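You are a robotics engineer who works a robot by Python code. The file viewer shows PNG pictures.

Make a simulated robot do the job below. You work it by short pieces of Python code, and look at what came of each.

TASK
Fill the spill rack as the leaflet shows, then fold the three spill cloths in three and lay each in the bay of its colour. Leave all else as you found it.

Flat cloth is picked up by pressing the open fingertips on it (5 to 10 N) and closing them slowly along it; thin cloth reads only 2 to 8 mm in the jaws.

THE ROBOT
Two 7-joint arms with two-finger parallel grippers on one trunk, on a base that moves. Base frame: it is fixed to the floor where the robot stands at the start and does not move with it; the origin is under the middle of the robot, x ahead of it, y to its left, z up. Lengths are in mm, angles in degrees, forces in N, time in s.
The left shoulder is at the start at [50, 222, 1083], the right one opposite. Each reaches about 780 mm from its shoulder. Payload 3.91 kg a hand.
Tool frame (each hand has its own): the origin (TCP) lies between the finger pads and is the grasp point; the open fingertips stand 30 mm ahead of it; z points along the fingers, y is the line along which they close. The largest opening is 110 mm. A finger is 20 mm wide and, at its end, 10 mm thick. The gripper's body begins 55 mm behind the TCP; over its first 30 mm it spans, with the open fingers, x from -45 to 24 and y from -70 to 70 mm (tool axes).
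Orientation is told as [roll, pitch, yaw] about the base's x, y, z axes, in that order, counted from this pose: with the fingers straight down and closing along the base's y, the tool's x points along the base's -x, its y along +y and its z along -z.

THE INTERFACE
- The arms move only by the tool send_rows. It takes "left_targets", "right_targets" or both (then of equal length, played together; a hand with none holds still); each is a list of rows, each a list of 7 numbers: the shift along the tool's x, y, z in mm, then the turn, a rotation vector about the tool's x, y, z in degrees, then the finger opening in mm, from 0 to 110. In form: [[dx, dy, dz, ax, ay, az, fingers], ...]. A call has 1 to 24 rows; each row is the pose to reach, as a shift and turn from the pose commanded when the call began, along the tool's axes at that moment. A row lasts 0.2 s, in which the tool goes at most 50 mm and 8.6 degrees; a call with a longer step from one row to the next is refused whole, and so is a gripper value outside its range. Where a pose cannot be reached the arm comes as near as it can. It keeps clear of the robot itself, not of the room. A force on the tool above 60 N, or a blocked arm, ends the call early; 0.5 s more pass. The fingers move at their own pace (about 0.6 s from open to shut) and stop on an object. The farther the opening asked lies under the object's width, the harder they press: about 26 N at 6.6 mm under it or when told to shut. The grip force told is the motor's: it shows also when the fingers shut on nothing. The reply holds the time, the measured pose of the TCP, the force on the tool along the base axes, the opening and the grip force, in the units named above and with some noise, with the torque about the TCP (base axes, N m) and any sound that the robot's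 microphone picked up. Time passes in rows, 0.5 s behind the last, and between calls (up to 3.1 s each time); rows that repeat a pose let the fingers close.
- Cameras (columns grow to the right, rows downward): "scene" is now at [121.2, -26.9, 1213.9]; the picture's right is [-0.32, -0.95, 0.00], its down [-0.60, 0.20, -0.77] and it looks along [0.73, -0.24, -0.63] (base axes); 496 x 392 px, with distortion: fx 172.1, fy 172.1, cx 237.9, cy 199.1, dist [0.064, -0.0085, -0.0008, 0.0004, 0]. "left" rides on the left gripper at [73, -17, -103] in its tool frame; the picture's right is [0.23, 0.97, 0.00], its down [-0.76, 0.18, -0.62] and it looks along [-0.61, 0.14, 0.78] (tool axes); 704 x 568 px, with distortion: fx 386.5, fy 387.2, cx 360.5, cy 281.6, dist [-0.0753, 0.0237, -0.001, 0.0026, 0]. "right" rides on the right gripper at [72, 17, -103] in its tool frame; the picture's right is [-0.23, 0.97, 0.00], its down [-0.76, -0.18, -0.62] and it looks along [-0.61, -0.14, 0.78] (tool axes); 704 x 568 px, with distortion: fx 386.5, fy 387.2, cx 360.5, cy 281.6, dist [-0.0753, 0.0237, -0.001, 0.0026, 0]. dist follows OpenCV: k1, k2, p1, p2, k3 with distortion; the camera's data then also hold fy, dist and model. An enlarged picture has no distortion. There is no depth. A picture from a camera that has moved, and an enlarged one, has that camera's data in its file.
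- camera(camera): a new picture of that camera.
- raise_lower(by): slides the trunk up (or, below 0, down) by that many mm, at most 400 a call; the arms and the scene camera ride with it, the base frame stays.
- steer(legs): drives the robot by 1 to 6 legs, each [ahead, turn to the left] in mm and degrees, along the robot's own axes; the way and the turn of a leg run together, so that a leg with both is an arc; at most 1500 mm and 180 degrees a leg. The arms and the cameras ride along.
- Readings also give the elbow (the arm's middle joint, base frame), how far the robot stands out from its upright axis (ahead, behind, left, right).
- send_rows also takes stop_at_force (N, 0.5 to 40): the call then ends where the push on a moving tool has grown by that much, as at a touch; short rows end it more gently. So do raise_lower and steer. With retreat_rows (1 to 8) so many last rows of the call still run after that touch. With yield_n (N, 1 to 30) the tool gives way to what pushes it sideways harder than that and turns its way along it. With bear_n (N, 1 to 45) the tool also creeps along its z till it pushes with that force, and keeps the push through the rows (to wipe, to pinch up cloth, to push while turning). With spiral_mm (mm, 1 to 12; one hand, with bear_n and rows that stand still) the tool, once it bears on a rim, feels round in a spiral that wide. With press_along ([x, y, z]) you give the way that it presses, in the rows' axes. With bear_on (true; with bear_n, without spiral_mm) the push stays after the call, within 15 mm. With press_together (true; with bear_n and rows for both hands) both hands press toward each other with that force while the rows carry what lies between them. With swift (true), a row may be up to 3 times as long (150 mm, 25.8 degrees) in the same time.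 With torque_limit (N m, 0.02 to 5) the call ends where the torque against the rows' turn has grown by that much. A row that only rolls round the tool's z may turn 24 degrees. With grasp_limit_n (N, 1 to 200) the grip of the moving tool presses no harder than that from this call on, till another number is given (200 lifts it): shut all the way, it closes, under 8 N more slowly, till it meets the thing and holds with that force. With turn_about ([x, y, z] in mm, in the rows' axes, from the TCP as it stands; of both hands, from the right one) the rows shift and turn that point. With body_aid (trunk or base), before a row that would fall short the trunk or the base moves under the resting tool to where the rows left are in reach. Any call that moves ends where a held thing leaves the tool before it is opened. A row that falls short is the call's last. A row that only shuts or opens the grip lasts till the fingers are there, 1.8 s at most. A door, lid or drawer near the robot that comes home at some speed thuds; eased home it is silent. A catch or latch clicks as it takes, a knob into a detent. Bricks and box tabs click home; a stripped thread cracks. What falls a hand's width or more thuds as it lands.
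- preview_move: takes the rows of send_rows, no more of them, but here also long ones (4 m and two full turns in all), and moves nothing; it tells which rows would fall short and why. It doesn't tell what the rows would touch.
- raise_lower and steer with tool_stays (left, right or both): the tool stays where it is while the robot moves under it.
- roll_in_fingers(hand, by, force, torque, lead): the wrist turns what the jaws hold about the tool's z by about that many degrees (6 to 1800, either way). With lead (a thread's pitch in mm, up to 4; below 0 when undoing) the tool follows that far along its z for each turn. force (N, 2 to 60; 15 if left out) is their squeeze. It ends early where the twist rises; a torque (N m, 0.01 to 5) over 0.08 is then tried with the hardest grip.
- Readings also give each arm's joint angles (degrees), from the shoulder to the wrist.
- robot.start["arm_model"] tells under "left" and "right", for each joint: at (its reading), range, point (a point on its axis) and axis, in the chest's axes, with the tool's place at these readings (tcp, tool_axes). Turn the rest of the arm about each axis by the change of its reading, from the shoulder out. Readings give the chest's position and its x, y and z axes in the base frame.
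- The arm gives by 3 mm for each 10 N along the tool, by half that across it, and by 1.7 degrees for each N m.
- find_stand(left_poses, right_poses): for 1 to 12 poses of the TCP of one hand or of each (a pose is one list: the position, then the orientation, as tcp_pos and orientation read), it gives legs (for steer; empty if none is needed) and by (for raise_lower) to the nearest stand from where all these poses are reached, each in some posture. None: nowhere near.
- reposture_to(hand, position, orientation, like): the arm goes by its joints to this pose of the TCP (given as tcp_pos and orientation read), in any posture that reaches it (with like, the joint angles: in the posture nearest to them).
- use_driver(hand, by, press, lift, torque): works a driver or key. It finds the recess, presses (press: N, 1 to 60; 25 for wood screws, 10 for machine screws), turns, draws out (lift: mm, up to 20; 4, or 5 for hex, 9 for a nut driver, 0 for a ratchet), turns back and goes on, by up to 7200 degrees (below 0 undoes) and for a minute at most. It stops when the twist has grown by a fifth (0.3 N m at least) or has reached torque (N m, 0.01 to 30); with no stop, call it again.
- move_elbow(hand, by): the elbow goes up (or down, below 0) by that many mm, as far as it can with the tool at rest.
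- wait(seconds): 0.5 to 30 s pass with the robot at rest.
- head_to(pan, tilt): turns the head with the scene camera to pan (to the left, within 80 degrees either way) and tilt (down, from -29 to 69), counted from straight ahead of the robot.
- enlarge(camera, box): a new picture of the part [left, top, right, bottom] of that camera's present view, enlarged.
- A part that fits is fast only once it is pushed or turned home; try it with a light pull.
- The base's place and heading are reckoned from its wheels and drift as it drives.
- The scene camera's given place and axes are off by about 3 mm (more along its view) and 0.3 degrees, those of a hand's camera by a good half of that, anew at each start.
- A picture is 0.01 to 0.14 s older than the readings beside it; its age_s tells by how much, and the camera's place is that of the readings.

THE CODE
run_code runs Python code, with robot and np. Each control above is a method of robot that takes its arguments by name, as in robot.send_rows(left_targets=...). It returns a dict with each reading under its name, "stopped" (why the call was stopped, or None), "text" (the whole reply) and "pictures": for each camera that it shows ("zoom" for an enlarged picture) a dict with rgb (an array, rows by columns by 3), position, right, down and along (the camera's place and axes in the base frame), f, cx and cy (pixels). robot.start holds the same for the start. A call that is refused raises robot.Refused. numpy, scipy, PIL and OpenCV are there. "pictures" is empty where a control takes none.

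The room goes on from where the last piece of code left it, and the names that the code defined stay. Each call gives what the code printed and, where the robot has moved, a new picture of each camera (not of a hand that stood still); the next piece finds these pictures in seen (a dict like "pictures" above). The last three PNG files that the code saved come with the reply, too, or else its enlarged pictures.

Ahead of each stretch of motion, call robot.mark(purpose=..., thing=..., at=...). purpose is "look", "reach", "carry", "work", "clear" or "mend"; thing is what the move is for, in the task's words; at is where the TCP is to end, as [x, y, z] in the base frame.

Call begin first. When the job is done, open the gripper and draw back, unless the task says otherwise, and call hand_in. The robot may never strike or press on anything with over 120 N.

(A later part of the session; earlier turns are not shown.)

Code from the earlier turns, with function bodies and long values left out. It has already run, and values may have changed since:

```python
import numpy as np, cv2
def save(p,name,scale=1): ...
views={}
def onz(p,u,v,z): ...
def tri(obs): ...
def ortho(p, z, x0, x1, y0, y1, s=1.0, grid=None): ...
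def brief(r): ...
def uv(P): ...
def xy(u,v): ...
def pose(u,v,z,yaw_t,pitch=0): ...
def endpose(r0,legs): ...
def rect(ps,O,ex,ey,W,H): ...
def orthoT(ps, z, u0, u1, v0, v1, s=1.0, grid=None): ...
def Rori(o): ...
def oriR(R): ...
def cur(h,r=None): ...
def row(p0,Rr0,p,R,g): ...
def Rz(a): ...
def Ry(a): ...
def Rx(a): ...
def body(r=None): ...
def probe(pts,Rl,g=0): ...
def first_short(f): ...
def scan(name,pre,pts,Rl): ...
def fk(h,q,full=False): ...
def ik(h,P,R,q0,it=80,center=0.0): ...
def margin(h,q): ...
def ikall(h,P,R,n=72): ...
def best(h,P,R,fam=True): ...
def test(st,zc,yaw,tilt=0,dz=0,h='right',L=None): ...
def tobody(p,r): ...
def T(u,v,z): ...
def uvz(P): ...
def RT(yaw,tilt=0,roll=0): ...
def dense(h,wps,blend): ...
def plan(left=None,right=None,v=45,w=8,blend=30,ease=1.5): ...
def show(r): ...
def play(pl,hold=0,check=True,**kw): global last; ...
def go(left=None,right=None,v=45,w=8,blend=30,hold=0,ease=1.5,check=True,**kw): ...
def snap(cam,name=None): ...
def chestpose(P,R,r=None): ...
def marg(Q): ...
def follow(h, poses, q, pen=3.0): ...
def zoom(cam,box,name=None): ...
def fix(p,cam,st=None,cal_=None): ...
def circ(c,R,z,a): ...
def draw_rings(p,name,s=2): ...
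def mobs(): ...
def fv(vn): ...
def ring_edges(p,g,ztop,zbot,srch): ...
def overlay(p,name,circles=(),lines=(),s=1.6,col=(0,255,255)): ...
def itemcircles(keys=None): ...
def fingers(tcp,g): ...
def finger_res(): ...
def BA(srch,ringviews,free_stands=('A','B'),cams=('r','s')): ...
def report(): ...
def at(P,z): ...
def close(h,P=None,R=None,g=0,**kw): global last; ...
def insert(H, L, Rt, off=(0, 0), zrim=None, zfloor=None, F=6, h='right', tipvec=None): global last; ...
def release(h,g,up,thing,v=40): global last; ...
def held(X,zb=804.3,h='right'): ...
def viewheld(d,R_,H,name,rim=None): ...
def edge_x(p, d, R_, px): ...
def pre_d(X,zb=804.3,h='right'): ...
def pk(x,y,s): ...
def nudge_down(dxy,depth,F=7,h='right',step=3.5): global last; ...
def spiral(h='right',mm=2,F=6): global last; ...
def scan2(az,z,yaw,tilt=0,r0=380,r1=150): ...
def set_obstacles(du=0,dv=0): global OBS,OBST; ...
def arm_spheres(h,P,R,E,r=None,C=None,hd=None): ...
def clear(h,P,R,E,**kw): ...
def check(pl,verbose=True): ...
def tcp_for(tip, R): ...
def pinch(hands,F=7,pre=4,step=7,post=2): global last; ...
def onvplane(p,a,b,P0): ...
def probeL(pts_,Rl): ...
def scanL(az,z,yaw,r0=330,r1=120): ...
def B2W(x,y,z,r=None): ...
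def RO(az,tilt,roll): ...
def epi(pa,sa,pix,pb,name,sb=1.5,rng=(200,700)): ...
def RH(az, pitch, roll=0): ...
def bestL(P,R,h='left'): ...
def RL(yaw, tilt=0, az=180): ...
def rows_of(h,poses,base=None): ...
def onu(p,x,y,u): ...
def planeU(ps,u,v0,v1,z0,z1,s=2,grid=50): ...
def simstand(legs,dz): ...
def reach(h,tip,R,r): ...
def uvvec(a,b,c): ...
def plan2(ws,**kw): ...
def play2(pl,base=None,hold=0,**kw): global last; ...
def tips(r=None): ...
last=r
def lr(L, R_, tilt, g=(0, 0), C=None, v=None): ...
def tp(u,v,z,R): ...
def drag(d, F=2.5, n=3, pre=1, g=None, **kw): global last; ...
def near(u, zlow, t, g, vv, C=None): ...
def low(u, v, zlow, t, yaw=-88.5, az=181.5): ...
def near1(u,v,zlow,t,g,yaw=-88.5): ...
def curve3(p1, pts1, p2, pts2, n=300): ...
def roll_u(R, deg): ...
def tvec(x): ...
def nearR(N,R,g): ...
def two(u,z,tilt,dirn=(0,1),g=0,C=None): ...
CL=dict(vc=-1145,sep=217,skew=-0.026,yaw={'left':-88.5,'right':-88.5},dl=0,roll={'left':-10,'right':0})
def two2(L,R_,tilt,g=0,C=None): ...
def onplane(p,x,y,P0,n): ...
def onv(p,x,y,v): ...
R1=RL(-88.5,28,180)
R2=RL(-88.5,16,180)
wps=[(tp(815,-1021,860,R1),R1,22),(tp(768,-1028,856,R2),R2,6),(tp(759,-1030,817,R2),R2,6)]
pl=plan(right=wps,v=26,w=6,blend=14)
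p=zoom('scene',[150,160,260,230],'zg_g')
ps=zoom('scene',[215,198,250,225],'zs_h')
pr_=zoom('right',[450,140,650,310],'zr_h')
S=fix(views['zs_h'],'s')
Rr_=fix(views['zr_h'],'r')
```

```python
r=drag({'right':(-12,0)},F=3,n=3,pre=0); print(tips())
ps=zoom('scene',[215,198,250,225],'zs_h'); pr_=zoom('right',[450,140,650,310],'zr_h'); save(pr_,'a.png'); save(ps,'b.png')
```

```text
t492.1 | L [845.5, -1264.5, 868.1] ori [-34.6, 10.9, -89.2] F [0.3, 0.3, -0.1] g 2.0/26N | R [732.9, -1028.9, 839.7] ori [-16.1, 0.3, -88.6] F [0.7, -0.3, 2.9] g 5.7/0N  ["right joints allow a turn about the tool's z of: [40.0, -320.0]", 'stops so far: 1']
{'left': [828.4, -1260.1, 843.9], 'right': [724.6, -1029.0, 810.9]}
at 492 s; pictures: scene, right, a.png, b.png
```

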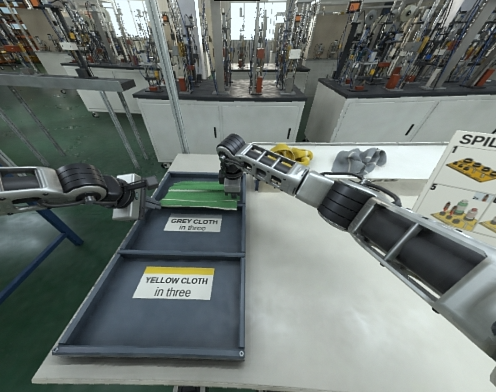

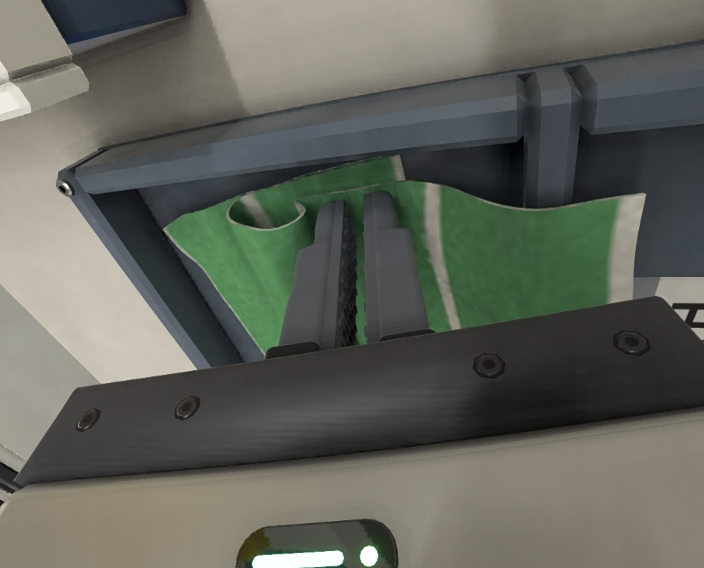

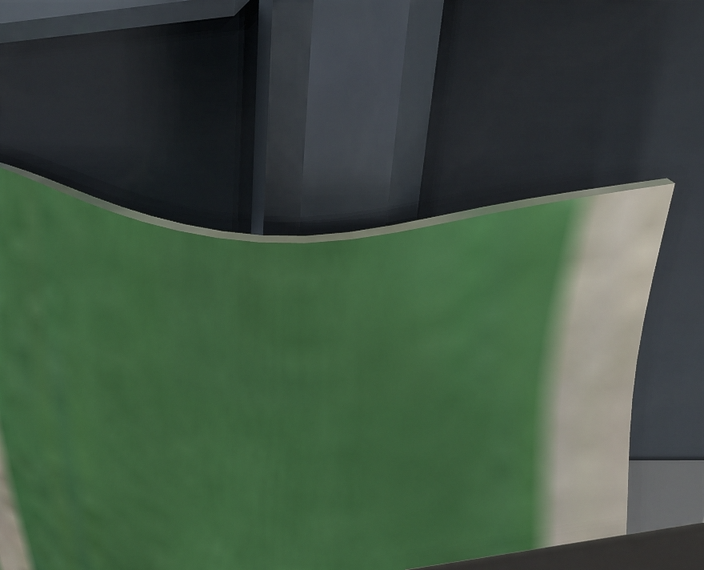

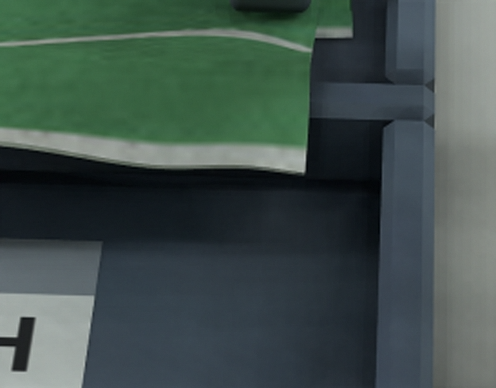

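```python
S=fix(views['zs_h'],'s'); Rr_=fix(views['zr_h'],'r')
X,e=tri([(S,305,174),(Rr_,674,184)]); print(uvz(X),e)
for x in curve3(S,[(270,170),(230,167),(180,167)],Rr_,[(674,184),(655,260),(638,350),(630,450),(627,530)]): print(x)
c=uvz(X)
Rg=RL(-88.5,34,180); Rm_=RL(-88.5,28,180)
vv=c[1]-9
wps=[(tp(735,vv,850,R2),R2,14),(tp(800,vv,866,Rm_),Rm_,32),(tp(c[0]+8,vv,c[2]+14,Rg),Rg,34),(tp(c[0]+4,vv,c[2]+2,Rg),Rg,34)]
pl=plan(right=wps,v=26,w=6,blend=12); print(check(pl))
```

```text
[  814.2 -1013.6   826.3] [1.0, 1.0]
([814.2, -1020.7, 826.3], 0.0, 57)
([814.6, -1029.8, 827.1], 0.0, 139)
([816.1, -1041.2, 827.9], 0.0, 230)
right rows 8 clear (39, 'bays', 'body') row 8 margin 4 end q [57.0, 18.0, -69.0, 102.0, -154.0, 99.0, 167.0] elbow [ 978.  -742.4  951.6]
{'right': 39}
at 492 s; pictures: none, as the robot has not moved
```

```python
def lowc(u,v,z,g,R,tilt):
    # pose from the lower finger's inner tip corner
    t=np.radians(tilt); return (tp(u-g/2*np.cos(t),v,z+g/2*np.sin(t),R),R,g)
vv=-1022.5
wps=[(tp(735,vv,850,R2),R2,14),(tp(795,vv,868,Rm_),Rm_,36),lowc(824,vv,838,40,Rg,34),lowc(823,vv,818,40,Rg,34),lowc(807,vv,818.5,40,Rg,34)]
pl=plan(right=wps,v=22,w=6,blend=[12,12,8,4]); print(check(pl))
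robot.mark(purpose='reach',thing='green cloth',at=wps[-1][0].tolist())
r=play2(pl); print(tips())
p=zoom('right',[220,80,480,290],'zr_g'); save(p,'a.png')
```

```text
right rows 9 clear (40, 'bays', 'body') row 8 margin 4 end q [60.0, 18.0, -70.0, 96.0, -152.0, 95.0, 166.0] elbow [ 970.1 -743.3  965.4]
{'right': 40}
t494.5 | L [845.3, -1264.5, 868.0] ori [-34.6, 10.9, -89.2] F [-0.6, 0.5, 0.1] g 2.0/26N | R [806.8, -1022.8, 852.9] ori [-34.2, 1.0, -88.8] F [0.6, -0.3, 0.1] g 40.0/0N  ["right joints allow a turn about the tool's z of: [10.0, -360.0]", 'stops so far: 1']
{'left': [828.2, -1260.1, 843.8], 'right': [790.0, -1022.7, 828.1]}
at 495 s; pictures: scene, right, a.png
```

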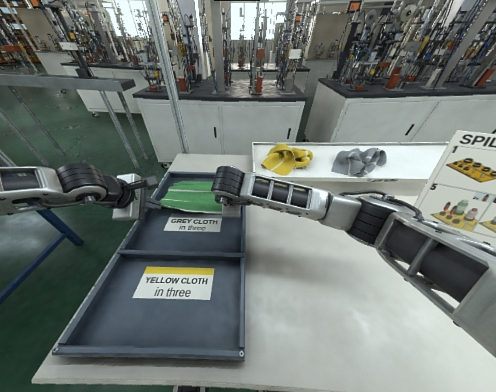

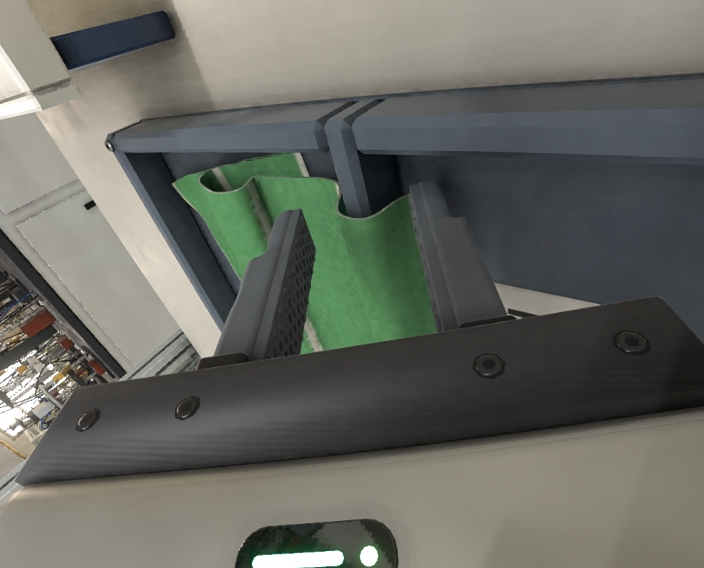

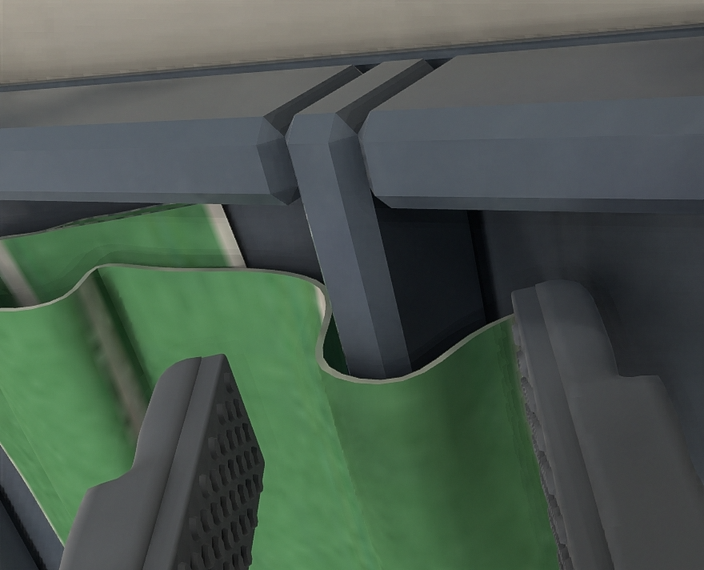

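```python
ps=zoom('scene',[158,190,228,232],'zs_h'); save(ps,'a.png',1.6)
pl_=snap('left','l_e'); save(pl_,'b.png')
print(ps['rgb'].shape)
```

```text
(388, 496, 3)
at 495 s; pictures: a.png, b.png
```

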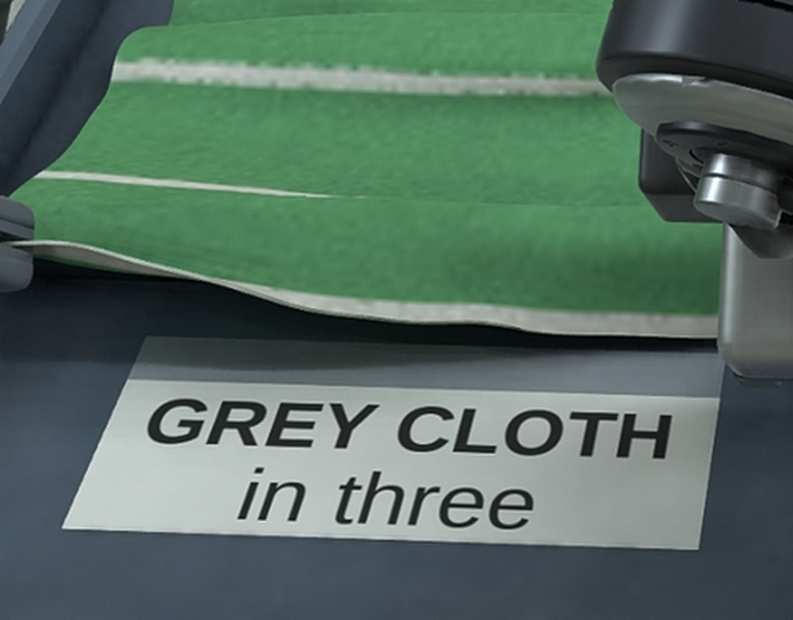

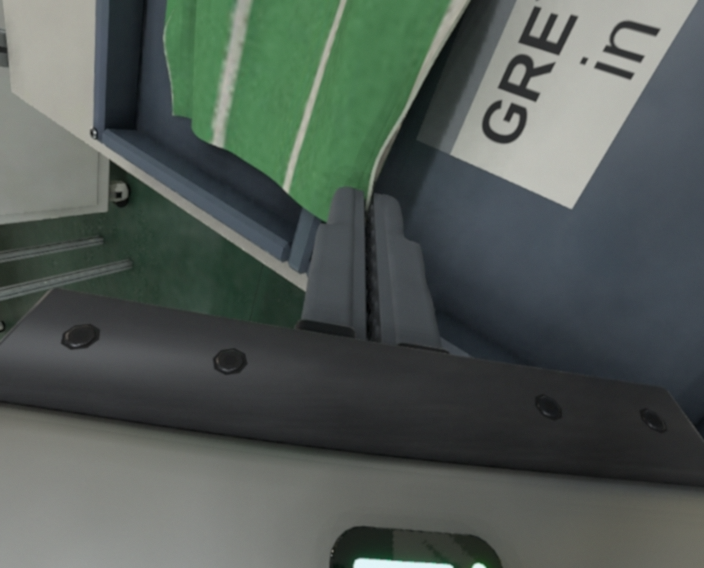

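```python
S=fix(views['zs_h'],'s')
pts=[(30,243),(80,242),(150,262),(220,283),(300,310),(380,320),(480,324),(560,334),(640,336),(715,339)]
for q in pts:
    x,y=pk(*q,1.6)
    print(q,[uvz(onplane(S,x,y,T(u,0,0),uvvec(1,0,0)))[1:].round().tolist() for u in (820,828,836)])
```

```text
(30, 243) [[-1255.0, 838.0], [-1250.0, 846.0], [-1244.0, 854.0]]
(80, 242) [[-1241.0, 839.0], [-1235.0, 847.0], [-1230.0, 855.0]]
(150, 262) [[-1222.0, 832.0], [-1217.0, 841.0], [-1212.0, 849.0]]
(220, 283) [[-1204.0, 825.0], [-1199.0, 834.0], [-1195.0, 842.0]]
(300, 310) [[-1183.0, 816.0], [-1178.0, 824.0], [-1174.0, 833.0]]
(380, 320) [[-1160.0, 813.0], [-1156.0, 822.0], [-1152.0, 830.0]]
(480, 324) [[-1131.0, 814.0], [-1128.0, 822.0], [-1124.0, 831.0]]
(560, 334) [[-1108.0, 811.0], [-1105.0, 820.0], [-1103.0, 828.0]]
(640, 336) [[-1084.0, 812.0], [-1082.0, 821.0], [-1080.0, 829.0]]
(715, 339) [[-1063.0, 812.0], [-1061.0, 821.0], [-1060.0, 830.0]]
at 495 s; pictures: none, as the robot has not moved
```

```python
tl=32; Rg=RL(-88.5,tl,180)
wps=[lowc(818,-1026,836,40,Rg,tl),lowc(845,-1085,828,44,Rg,tl),lowc(843,-1092,811.5,46,Rg,tl),lowc(814,-1092,811.5,48,Rg,tl)]
pl=plan(right=wps,v=22,w=6,blend=[8,8,4]); print(check(pl))
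f=robot.preview_move(right_targets=rows_of('right',pl['right'])); print(f['text'])
for w_ in wps: 
    P,R,g=w_; print(uvz(P+R@[0,-g/2,30]),uvz(P+R@[0,g/2+10,30]))
```

```text
right rows 8 clear (39, 'bays', 'body') row 6 margin 4 end q [60.0, 5.0, -69.0, 82.0, -154.0, 95.0, 164.0] elbow [ 974.5 -814.6  963.2]
{'right': 39}
every row is in reach
[  784.1 -1026.5   857.2] [  826.5 -1025.2   830.7]
[  807.7 -1085.6   851.3] [  853.5 -1084.2   822.7]
[  804.  -1092.6   835.9] [  851.5 -1091.1   806.2]
[  773.3 -1092.6   836.9] [  822.5 -1091.1   806.2]
at 495 s; pictures: scene
```

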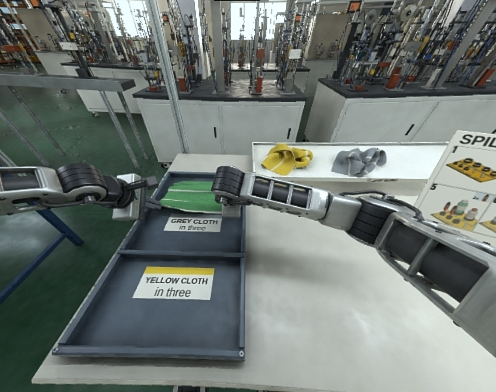

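```python
wps=[lowc(818,-1026,836,44,Rg,tl),lowc(845,-1085,828,56,Rg,tl),lowc(843,-1094,813,58,Rg,tl),lowc(814,-1094,813,58,Rg,tl)]
pl=plan(right=wps,v=22,w=6,blend=[8,8,4]); print(check(pl))
robot.mark(purpose='mend',thing='green cloth',at=wps[-1][0].tolist())
r=play2(pl); print(tips())
p=zoom('right',[260,80,540,290],'zr_g'); save(p,'a.png')
```

```text
right rows 7 clear (46, 'bays', 'body') row 5 margin 4 end q [61.0, 4.0, -69.0, 81.0, -154.0, 95.0, 164.0] elbow [ 973.3 -817.5  966.6]
{'right': 46}
t496.3 | L [845.3, -1264.5, 868.0] ori [-34.6, 10.9, -89.2] F [0.7, 0.9, -0.5] g 2.0/26N | R [805.4, -1093.7, 854.4] ori [-31.9, 0.8, -88.8] F [-0.3, 0.5, -0.5] g 57.7/0N  ["right joints allow a turn about the tool's z of: [10.0, -360.0]", 'stops so far: 1']
{'left': [828.2, -1260.1, 843.8], 'right': [789.6, -1093.7, 828.9]}
at 496 s; pictures: scene, right, a.png
```

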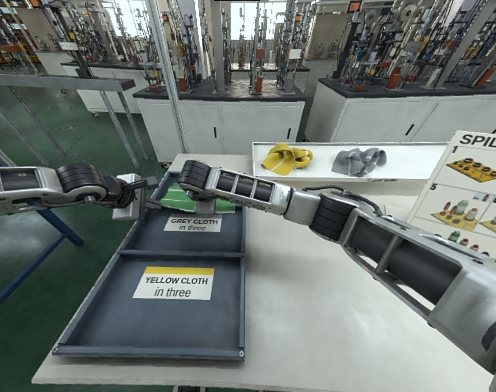

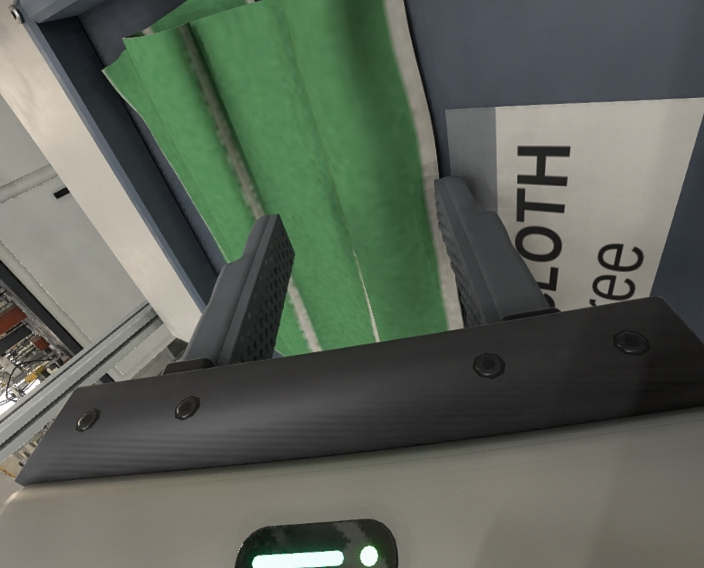

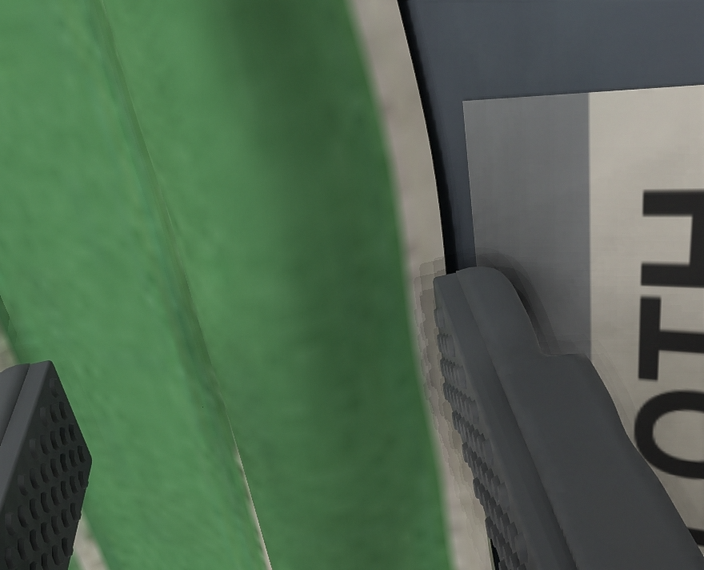

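```python
PL,RLh=cur('left')
wl=[(PL+uvvec(0,1,8),RLh,0),(PL+uvvec(-2,8,58),RLh,0)]
wr=[lowc(826,-1094,821,58,Rg,tl),lowc(852,-1100,826,52,Rg,tl)]
pl=plan(left=wl,right=wr,v=20,w=6,blend=8); print(check(pl))
robot.mark(purpose='mend',thing='green cloth',at=wl[-1][0].tolist())
r=play2(pl); print(tips())
ps=zoom('scene',[150,175,250,235],'zs_h'); save(ps,'a.png',1.6)
p=zoom('right',[200,0,540,340],'zr_h'); save(p,'b.png')
```

```text
left rows 5 clear (41, 'bays', 'body') row 1 margin 34 end q [104.0, 51.0, -113.0, 107.0, -107.0, 45.0, -33.0] elbow [ 1174.1 -1456.   1146.2]
right rows 5 clear (47, 'bays', 'body') row 5 margin 4 end q [60.0, 4.0, -70.0, 89.0, -154.0, 101.0, 168.0] elbow [ 976.6 -820.3  961.3]
{'left': 41, 'right': 47}
t497.8 | L [843.2, -1255.4, 926.2] ori [-34.6, 10.9, -89.2] F [0.1, 0.6, 0.4] g 2.0/27N | R [844.8, -1099.3, 863.1] ori [-32.0, 0.7, -88.9] F [-0.3, -0.1, 0.0] g 52.7/0N  ["left joints allow a turn about the tool's z of: [140.0, -210.0]", "right joints allow a turn about the tool's z of: [10.0, -360.0]", 'stops so far: 1']
{'left': [826.1, -1250.9, 902.0], 'right': [828.9, -1099.3, 837.7]}
at 498 s; pictures: scene, right, left, a.png, b.png
```

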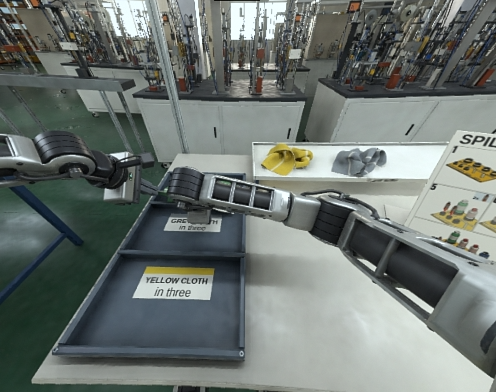

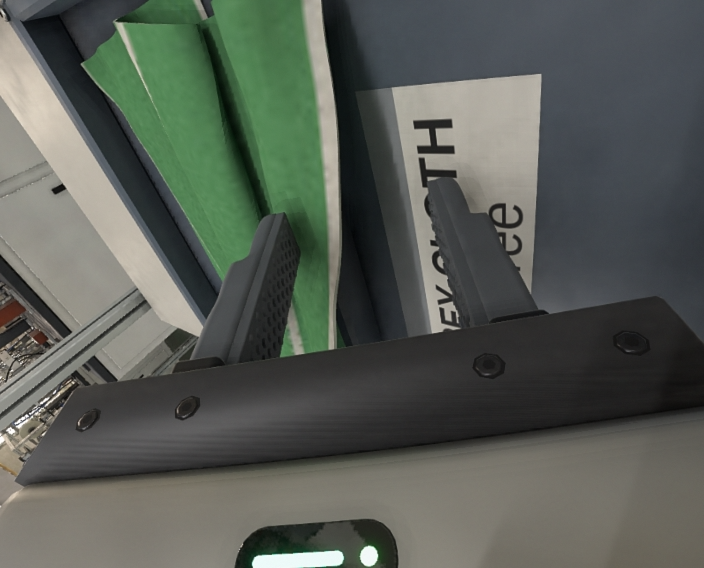

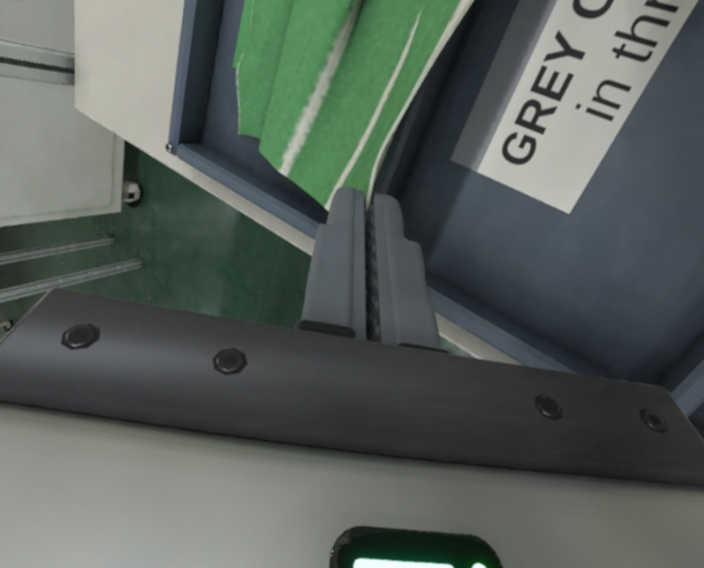

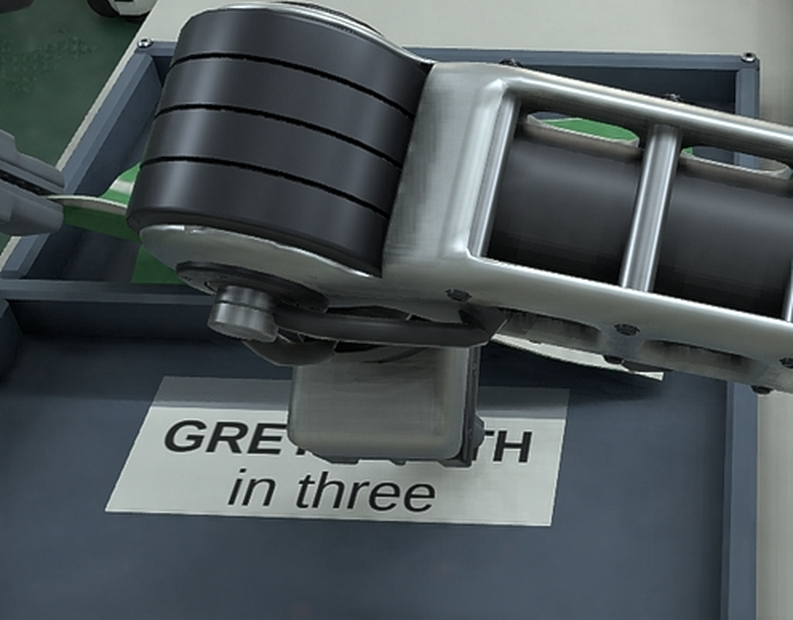

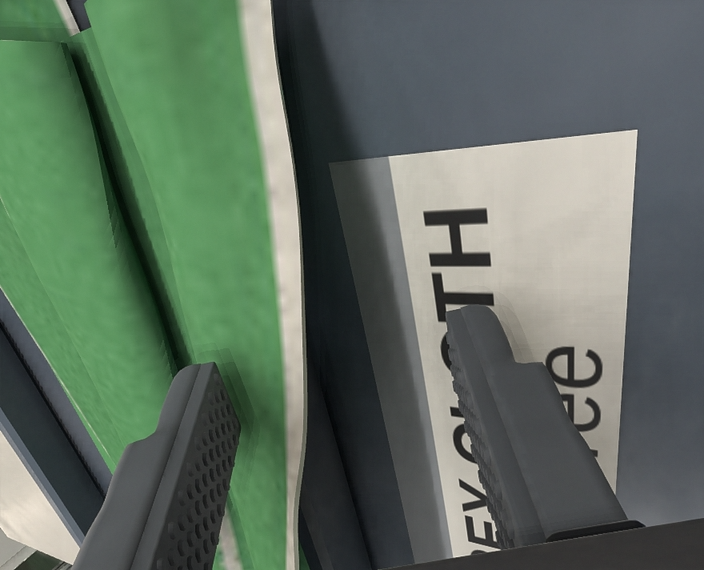

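```python
S=fix(views['zs_h'],'s'); Rr_=fix(views['zr_h'],'r')
hemR=[(274,0),(279,70),(291,130),(299,200),(304,280),(307,380),(304,460),(300,560)]
for x in curve3(S,[pk(*q,1.6) for q in [(505,343),(540,357),(580,367),(620,374),(660,378)]],Rr_,hemR): print(x)
for q in hemR: print(q,[uvz(onplane(Rr_,*q,T(u,0,0),uvvec(1,0,0)))[1:].round().tolist() for u in (815,822,829)])
Lc=fix(snap('left'),'l')
for x in curve3(Lc,[(385,150),(400,115),(420,75),(445,35),(465,8)],Rr_,hemR+[(298,700)]): print(x)
```

```text
([827.8, -1082.7, 839.4], 0.0, 165)
([818.0, -1071.5, 822.1], 0.1, 123)
([814.4, -1056.1, 813.6], 0.1, 80)
([808.2, -1040.7, 804.1], 0.0, 36)
([804.7, -1026.4, 797.4], 2.3, 0)
(274, 0) [[-1028.0, 810.0], [-1028.0, 819.0], [-1028.0, 828.0]]
(279, 70) [[-1040.0, 813.0], [-1039.0, 822.0], [-1038.0, 831.0]]
(291, 130) [[-1052.0, 814.0], [-1050.0, 823.0], [-1048.0, 832.0]]
(299, 200) [[-1067.0, 816.0], [-1064.0, 825.0], [-1061.0, 834.0]]
(304, 280) [[-1084.0, 822.0], [-1080.0, 830.0], [-1076.0, 839.0]]
(307, 380) [[-1109.0, 831.0], [-1103.0, 838.0], [-1097.0, 846.0]]
(304, 460) [[-1129.0, 841.0], [-1122.0, 848.0], [-1114.0, 855.0]]
(300, 560) [[-1156.0, 854.0], [-1147.0, 860.0], [-1138.0, 867.0]]
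([803.1, -1230.0, 862.3], 4.4, 299)
([809.2, -1213.6, 868.4], 1.9, 298)
([815.7, -1197.1, 873.9], 0.0, 296)
([816.8, -1180.5, 868.1], 0.0, 277)
([820.7, -1170.1, 869.0], 0.0, 271)
at 498 s; pictures: none, as the robot has not moved
```

```python
wps=[lowc(835,-1110,819,56,Rg,tl),lowc(810,-1110,819,58,Rg,tl),lowc(808,-1075,820,58,Rg,tl),lowc(807,-1042,821,56,Rg,tl)]
pl=plan(right=wps,v=18,w=6,blend=[8,5,8]); print(check(pl))
robot.mark(purpose='reach',thing='green cloth',at=wps[-1][0].tolist())
r=play2(pl); print(tips())
p=zoom('right',[240,60,540,300],'zr_g'); save(p,'a.png')
```

```text
right rows 8 clear (49, 'bays', 'body') row 1 margin 4 end q [62.0, 14.0, -70.0, 91.0, -149.0, 95.0, 164.0] elbow [ 965.1 -765.2  972.6]
{'right': 49}
t500.1 | L [843.2, -1255.3, 926.2] ori [-34.6, 10.9, -89.2] F [0.3, 1.1, -0.6] g 2.0/26N | R [801.2, -1042.9, 862.9] ori [-31.9, 0.9, -88.3] F [-0.6, -0.1, -0.3] g 56.6/0N  ["right joints allow a turn about the tool's z of: [20.0, -360.0]", 'stops so far: 1']
{'left': [826.1, -1250.9, 902.0], 'right': [785.3, -1043.0, 837.4]}
at 500 s; pictures: scene, right, a.png
```

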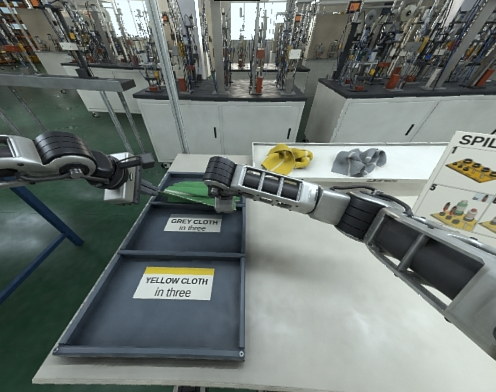

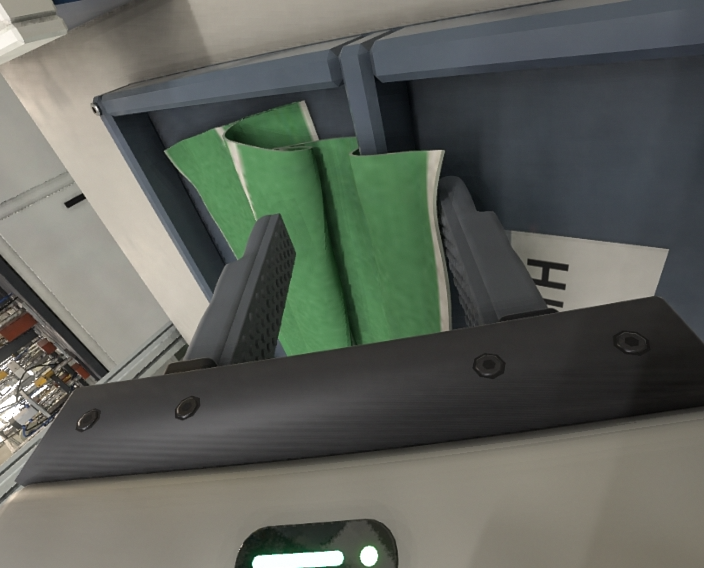

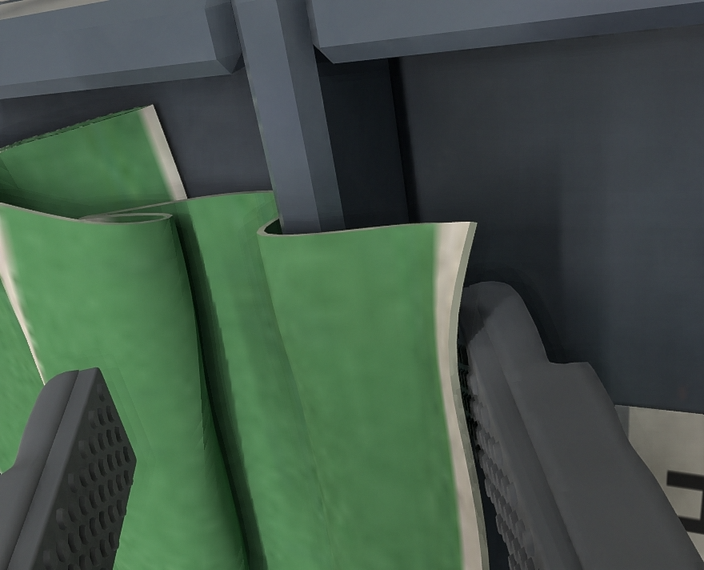

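```python
Rr_=fix(views['zr_g'],'r'); print([uvz(onz(Rr_,475,222,z)).round().tolist() for z in (826,830,834)])
vv=-1031
poses=[lowc(807,-1037,822,56,Rg,tl),lowc(806.5,vv,825,54,Rg,tl),lowc(806,vv,832,46,Rg,tl),lowc(805,vv,838,33,Rg,tl),lowc(805,vv,841,20,Rg,tl),lowc(805,vv,842,8,Rg,tl),lowc(805,vv,842,0,Rg,tl)]
robot.mark(purpose='reach',thing='green cloth',at=poses[-1][0].tolist())
r=play2({'right':poses},hold=2); print(tips())
p=zoom('right',[260,100,460,260],'zr_g'); save(p,'a.png')
```

```text
[[816.0, -1019.0, 826.0], [817.0, -1017.0, 830.0], [819.0, -1015.0, 834.0]]
t502.0 | L [843.2, -1255.2, 926.3] ori [-34.6, 10.9, -89.2] F [-0.3, 0.8, 0.6] g 2.0/26N | R [820.4, -1030.0, 866.1] ori [-32.2, 0.7, -88.8] F [-0.5, 0.3, -0.3] g 1.9/26N  ["right joints allow a turn about the tool's z of: [20.0, -360.0]", 'stops so far: 1']
{'left': [826.1, -1250.8, 902.1], 'right': [804.4, -1030.0, 840.7]}
at 502 s; pictures: scene, right, a.png
```

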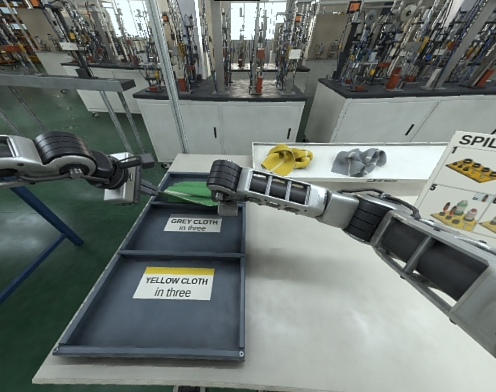

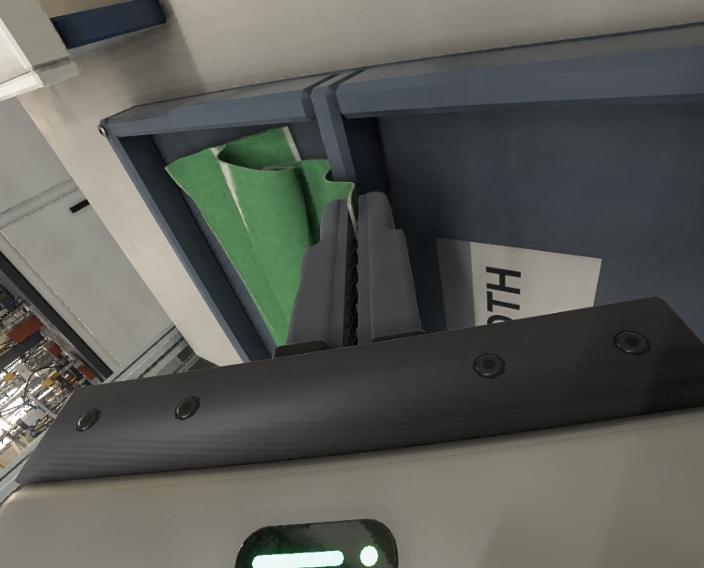

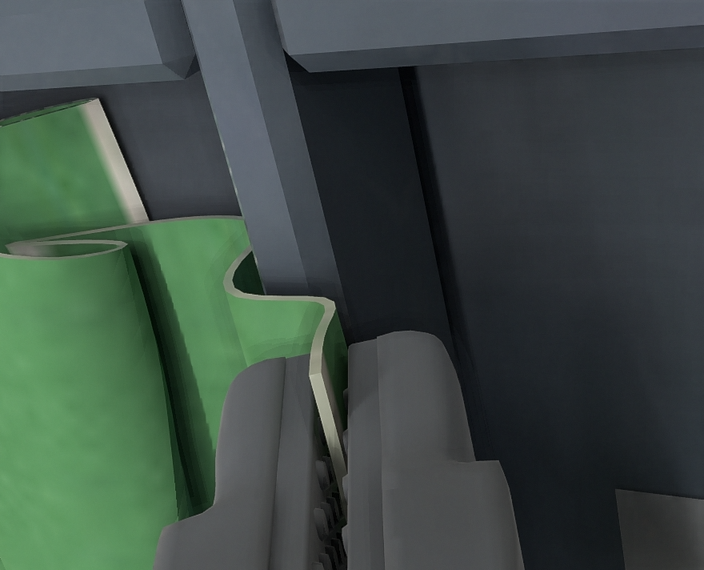

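```python
Rr_=fix(views['zr_g'],'r'); P,Rm=cur('right')
def intool(p,x,y,axis,val,h):
    P,Rm=p['tcp']; X=onplane(p,x,y,P+Rm[:,axis]*val,Rm[:,axis]); return (Rm.T@(X-P)).round(1)
print('side edge at tip',intool(Rr_,330,302,2,33,'right'))
for x in (12,15,18): print('corner',intool(Rr_,315,375,0,x,'right'))
print('finger corner',intool(Rr_,350,343,2,30,'right'),intool(Rr_,305,357,2,30,'right'))
Lc=fix(views['zl_c'],'l')
print('left finger corner',intool(Lc,342,332,2,30,'left'))
for x in (10,): print('left hem at finger side',[intool(Lc,*q,0,x,'left') for q in ((320,330),(312,400),(304,470))])
# plan lift
CL.update(vc=-1145,sep=233,skew=-0.02,roll={'left':-10,'right':0})
for u,z,t in ((644,1212,50),(644,1212,46),(644,1212,54),(786,1048,14),(786,1048,8),(630,922,40),(630,922,35)):
    w_=two(u,z,t); print(u,z,t,[reach(h,w_[h][0]+30*w_[h][1][:,2],w_[h][1],last)[:2] for h in w_])
```

```text
side edge at tip [14.   0.3 33. ]
corner [12.  -1.7 20.6]
corner [15.  -0.8 14.6]
corner [18.   0.1  8.5]
finger corner [10.2  1.6 30. ] [ 9.7 -3.6 30. ]
left finger corner [10.  -1.1 30. ]
left hem at finger side [array([10. , -2.8, 29.4]), array([10. , -3.5, 18.3]), array([10. , -4.1,  8.5])]
644 1212 50 [(573, 25), (556, 28)]
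644 1212 46 [(587, None), (569, 24)]
644 1212 54 [(559, 35), (543, 30)]
786 1048 14 [(516, 35), (501, 22)]
786 1048 8 [(539, 30), (521, 26)]
630 922 40 [(558, 36), (533, 23)]
630 922 35 [(573, 25), (546, 28)]
at 502 s; pictures: none, as the robot has not moved
```

```python
CL.update(vc=-1148,sep=233,skew=-0.02,roll={'left':-10,'right':0})
C1=dict(CL,vc=-1144,sep=229)
ws=[two2((806,925),(796,905),30,C=C1),two(745,1000,28),two(685,1120,40),two(644,1218,52)]
pl=plan2(ws,v=30,w=6,blend=40); print(check(pl))
robot.mark(purpose='mend',thing='green cloth',at=ws[-1]['right'][0].tolist())
r=play2(pl); print(tips(),last['right_joint angles'])
```

```text
left rows 15 clear (101, 'bays', 'body') row 1 margin 28 end q [119.0, 16.0, -100.0, 36.0, -75.0, 59.0, -73.0] elbow [ 1085.1 -1312.6  1242. ]
right rows 15 clear (69, 'bays', 'body') row 1 margin 4 end q [107.0, 2.0, -62.0, 47.0, -139.0, 89.0, 135.0] elbow [ 958.9 -829.8 1200.7]
{'left': 101, 'right': 69}
t505.7 | L [671.1, -1267.5, 1234.2] ori [-51.9, 10.1, -88.1] F [-0.2, 1.0, 0.2] g 2.0/26N | R [663.1, -1032.6, 1236.1] ori [-51.9, 0.4, -88.7] F [-0.2, -0.4, 0.0] g 1.9/26N  ["left joints allow a turn about the tool's z of: [100.0, -240.0]", "right joints allow a turn about the tool's z of: [40.0, -310.0]", 'stops so far: 1']
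{'left': [647.4, -1265.0, 1216.0], 'right': [639.5, -1033.0, 1217.6]} [107.4, 0.8, -61.0, 44.7, -139.5, 88.3, 134.1]
at 506 s; pictures: scene, right, left
```

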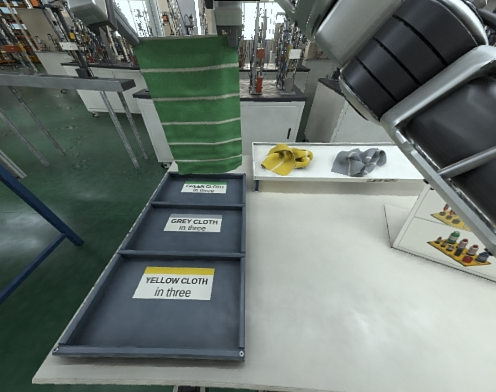

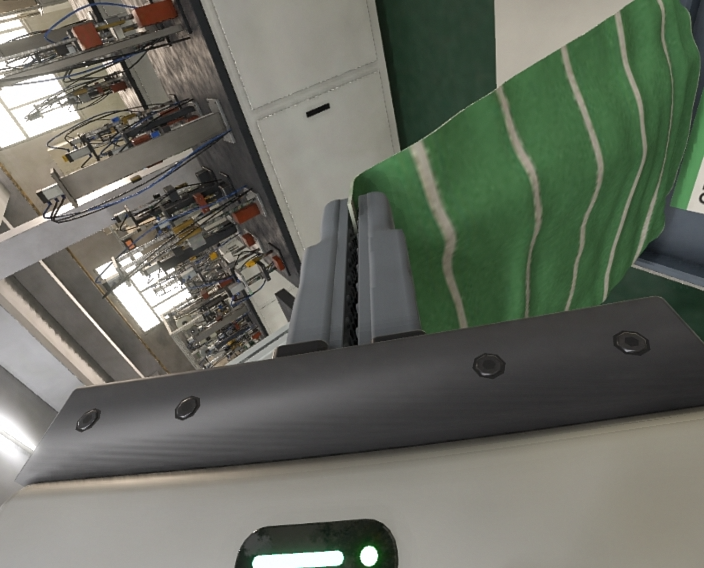

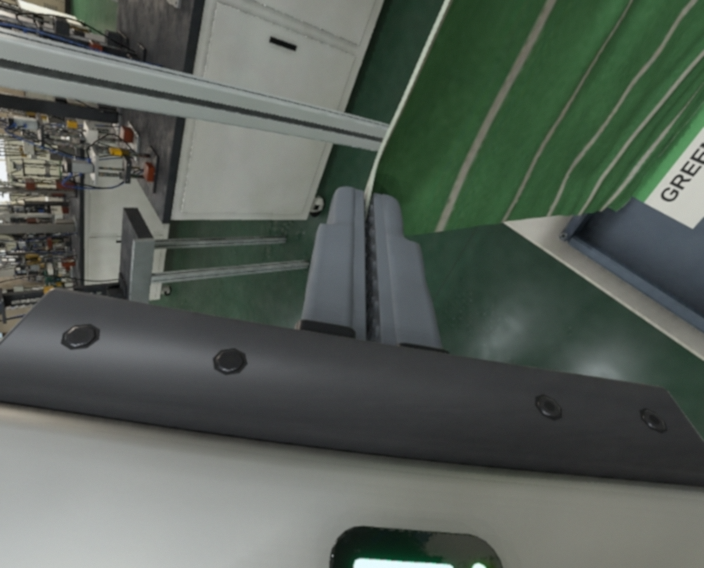

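```python
ps=zoom('scene',[150,110,265,200],'zs_h'); save(ps,'a.png',1.6)
pr_=zoom('right',[520,0,704,300],'zr_h'); save(pr_,'b.png')
pl_=zoom('left',[500,0,704,260],'zl_h'); save(pl_,'c.png')
```

```text
at 507 s; pictures: a.png, b.png, c.png
```

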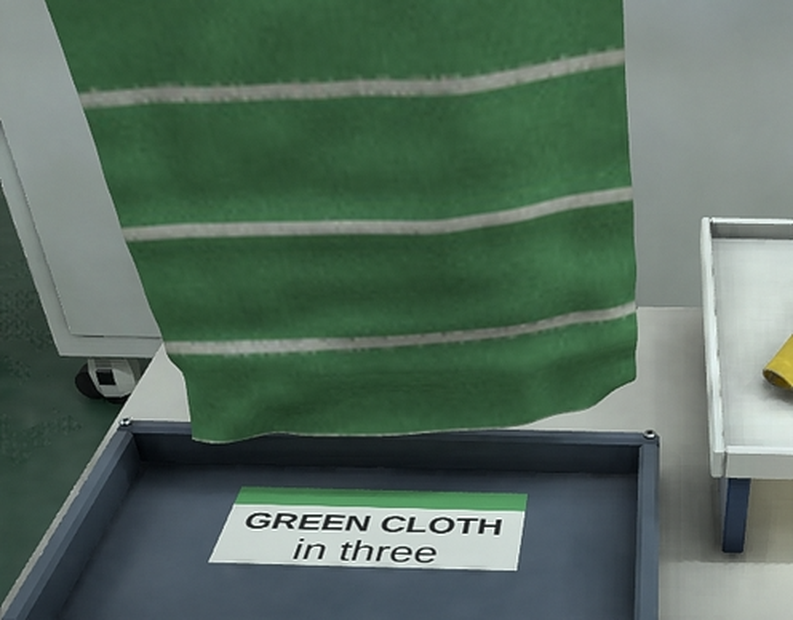

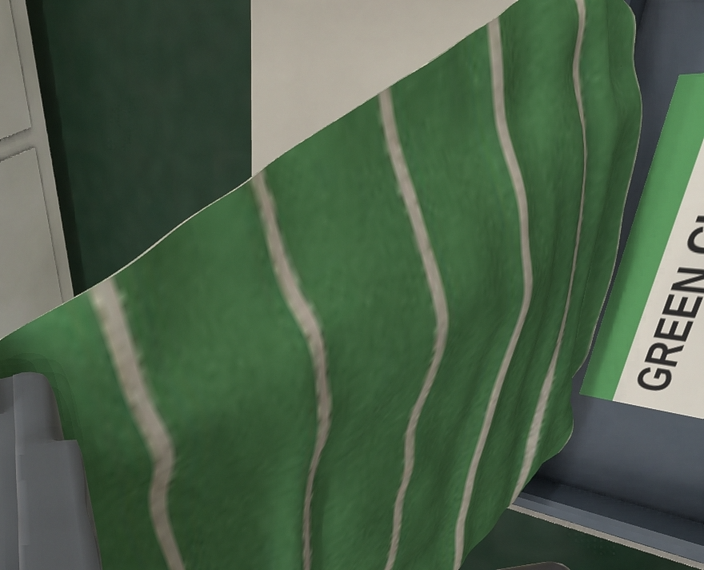

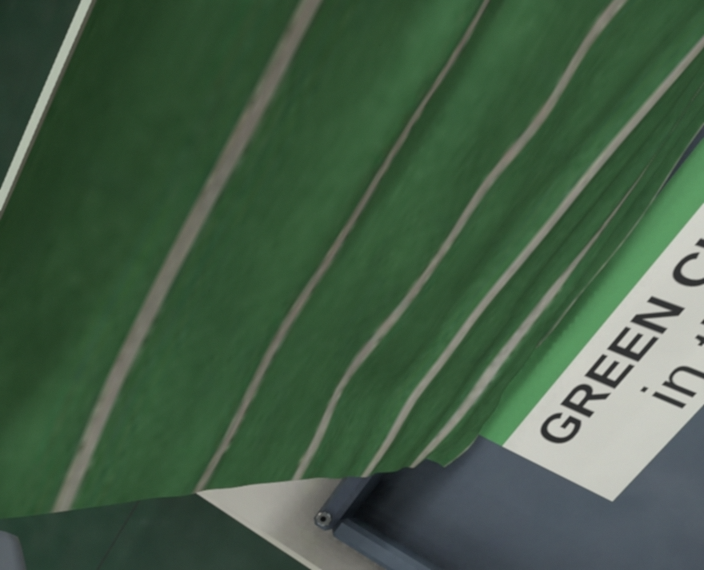

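```python
S=fix(views['zs_h'],'s'); Rr_=fix(views['zr_h'],'r'); Lc=fix(views['zl_h'],'l')
hemS=[pk(*q,1.6) for q in [(193,440),(230,442),(280,435),(380,435),(480,430),(560,413),(600,402),(635,380)]]
hemR=[(620,-5),(633,20),(634,50),(641,100),(634,170),(620,250),(600,330),(575,378),(572,430),(562,450)]
for x in curve3(S,hemS,Rr_,hemR): print(x)
print('left corner',[ (uvz(X),e) for X,e in [tri([(S,*hemS[0]),(Lc,446,466)])]])
for q in hemS: print([uvz(onz(S,*q,z))[:2].round().tolist() for z in (838,844,850)])
```

```text
([650.3, -1251.8, 842.6], 0.2, 299)
([650.4, -1230.9, 842.5], 0.2, 279)
([645.4, -1202.8, 844.9], 0.2, 251)
([648.1, -1144.9, 849.6], 0.1, 185)
([641.6, -1089.3, 851.2], 0.0, 108)
([630.7, -1045.2, 857.3], 0.1, 39)
([619.9, -1023.5, 858.7], 0.0, 0)
([627.6, -1011.8, 880.3], 8.3, 0)
left corner [(array([  649.9, -1252.6,   842.2]), [0.4, 0.4])]
[[644.0, -1255.0], [652.0, -1251.0], [661.0, -1247.0]]
[[644.0, -1234.0], [653.0, -1230.0], [661.0, -1226.0]]
[[635.0, -1207.0], [644.0, -1204.0], [653.0, -1200.0]]
[[631.0, -1150.0], [640.0, -1147.0], [649.0, -1145.0]]
[[622.0, -1093.0], [631.0, -1091.0], [640.0, -1090.0]]
[[601.0, -1048.0], [610.0, -1047.0], [619.0, -1046.0]]
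[[587.0, -1026.0], [597.0, -1025.0], [606.0, -1024.0]]
[[561.0, -1006.0], [571.0, -1006.0], [581.0, -1005.0]]
at 507 s; pictures: none, as the robot has not moved
```

```python
C2=dict(CL,skew=0.01,sep=232,roll={'left':-10,'right':8},yaw={'left':-88.5,'right':-103})
w_=two(647,1211,{'left':51,'right':44},C=C2)
print([reach(h,w_[h][0]+30*w_[h][1][:,2],w_[h][1],last)[:2] for h in w_])
pl=plan2([w_],v=10,w=4); print(check(pl))
robot.mark(purpose='mend',thing='green cloth',at=w_['right'][0].tolist())
r=play2(pl); print(tips(),last['right_joint angles'])
```

```text
[(570, 28), (563, 23)]
left rows 7 clear (263, 'bays', 'upper') row 1 margin 28 end q [117.0, 16.0, -94.0, 36.0, -78.0, 61.0, -74.0] elbow [ 1080.7 -1315.4  1232.9]
right rows 7 clear (296, 'bays', 'upper') row 3 margin 23 end q [106.0, -0.0, -51.0, 41.0, -139.0, 92.0, 148.0] elbow [ 960.4 -839.6 1199.5]
{'left': 263, 'right': 296}
t509.0 | L [668.3, -1267.4, 1230.7] ori [-50.6, 11.6, -89.2] F [-0.1, 1.3, 1.2] g 2.0/26N | R [670.2, -1029.4, 1233.6] ori [-41.8, -16.4, -99.8] F [-2.2, -1.9, -0.1] g 1.9/26N  ["left joints allow a turn about the tool's z of: [90.0, -250.0]", "right joints allow a turn about the tool's z of: [30.0, -320.0]", 'stops so far: 1']
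{'left': [645.1, -1263.9, 1212.0], 'right': [649.4, -1032.2, 1212.1]} [107.6, 0.2, -54.4, 40.4, -135.7, 91.1, 148.3]
at 509 s; pictures: scene, right, left
```

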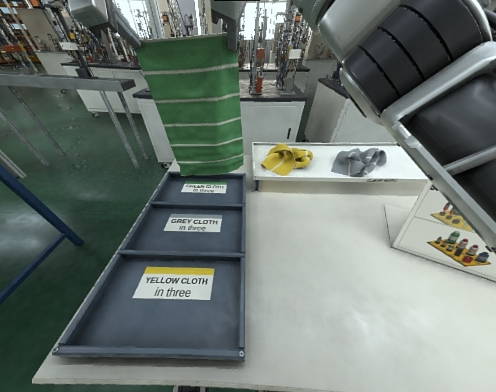

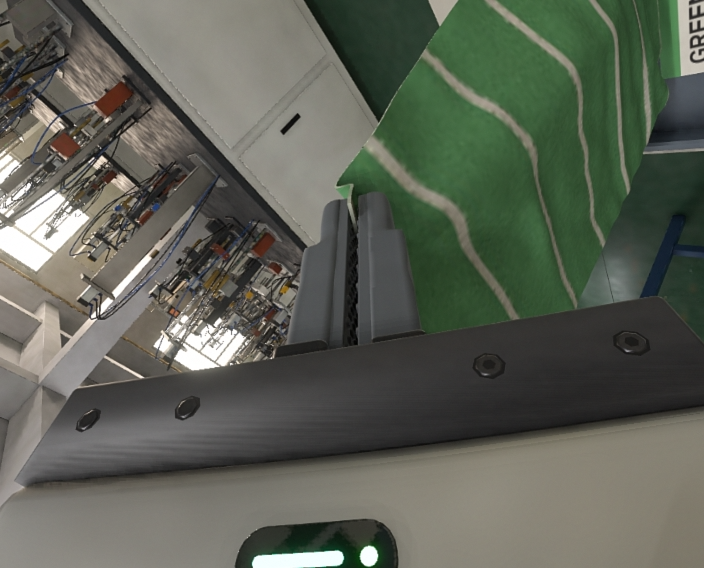

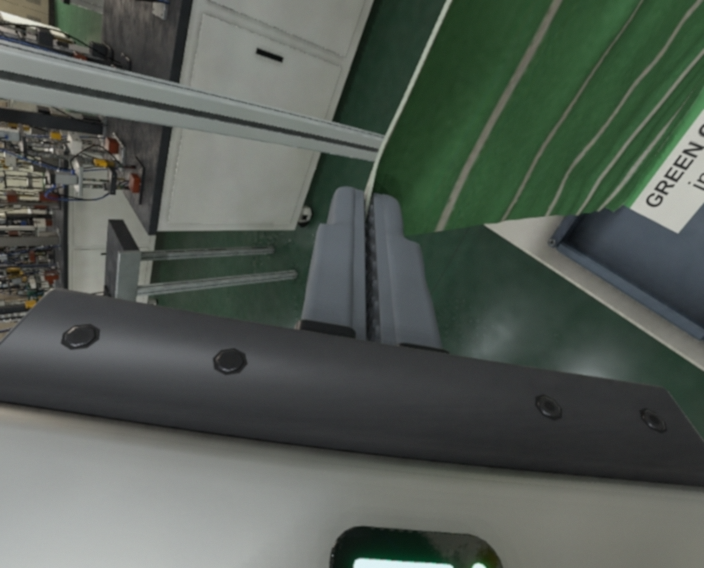

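```python
ps=zoom('scene',[150,110,265,200],'zs_h'); save(ps,'a.png',1.6)
pr_=snap('right','r_h'); save(pr_,'b.png')
```

```text
at 510 s; pictures: a.png, b.png
```

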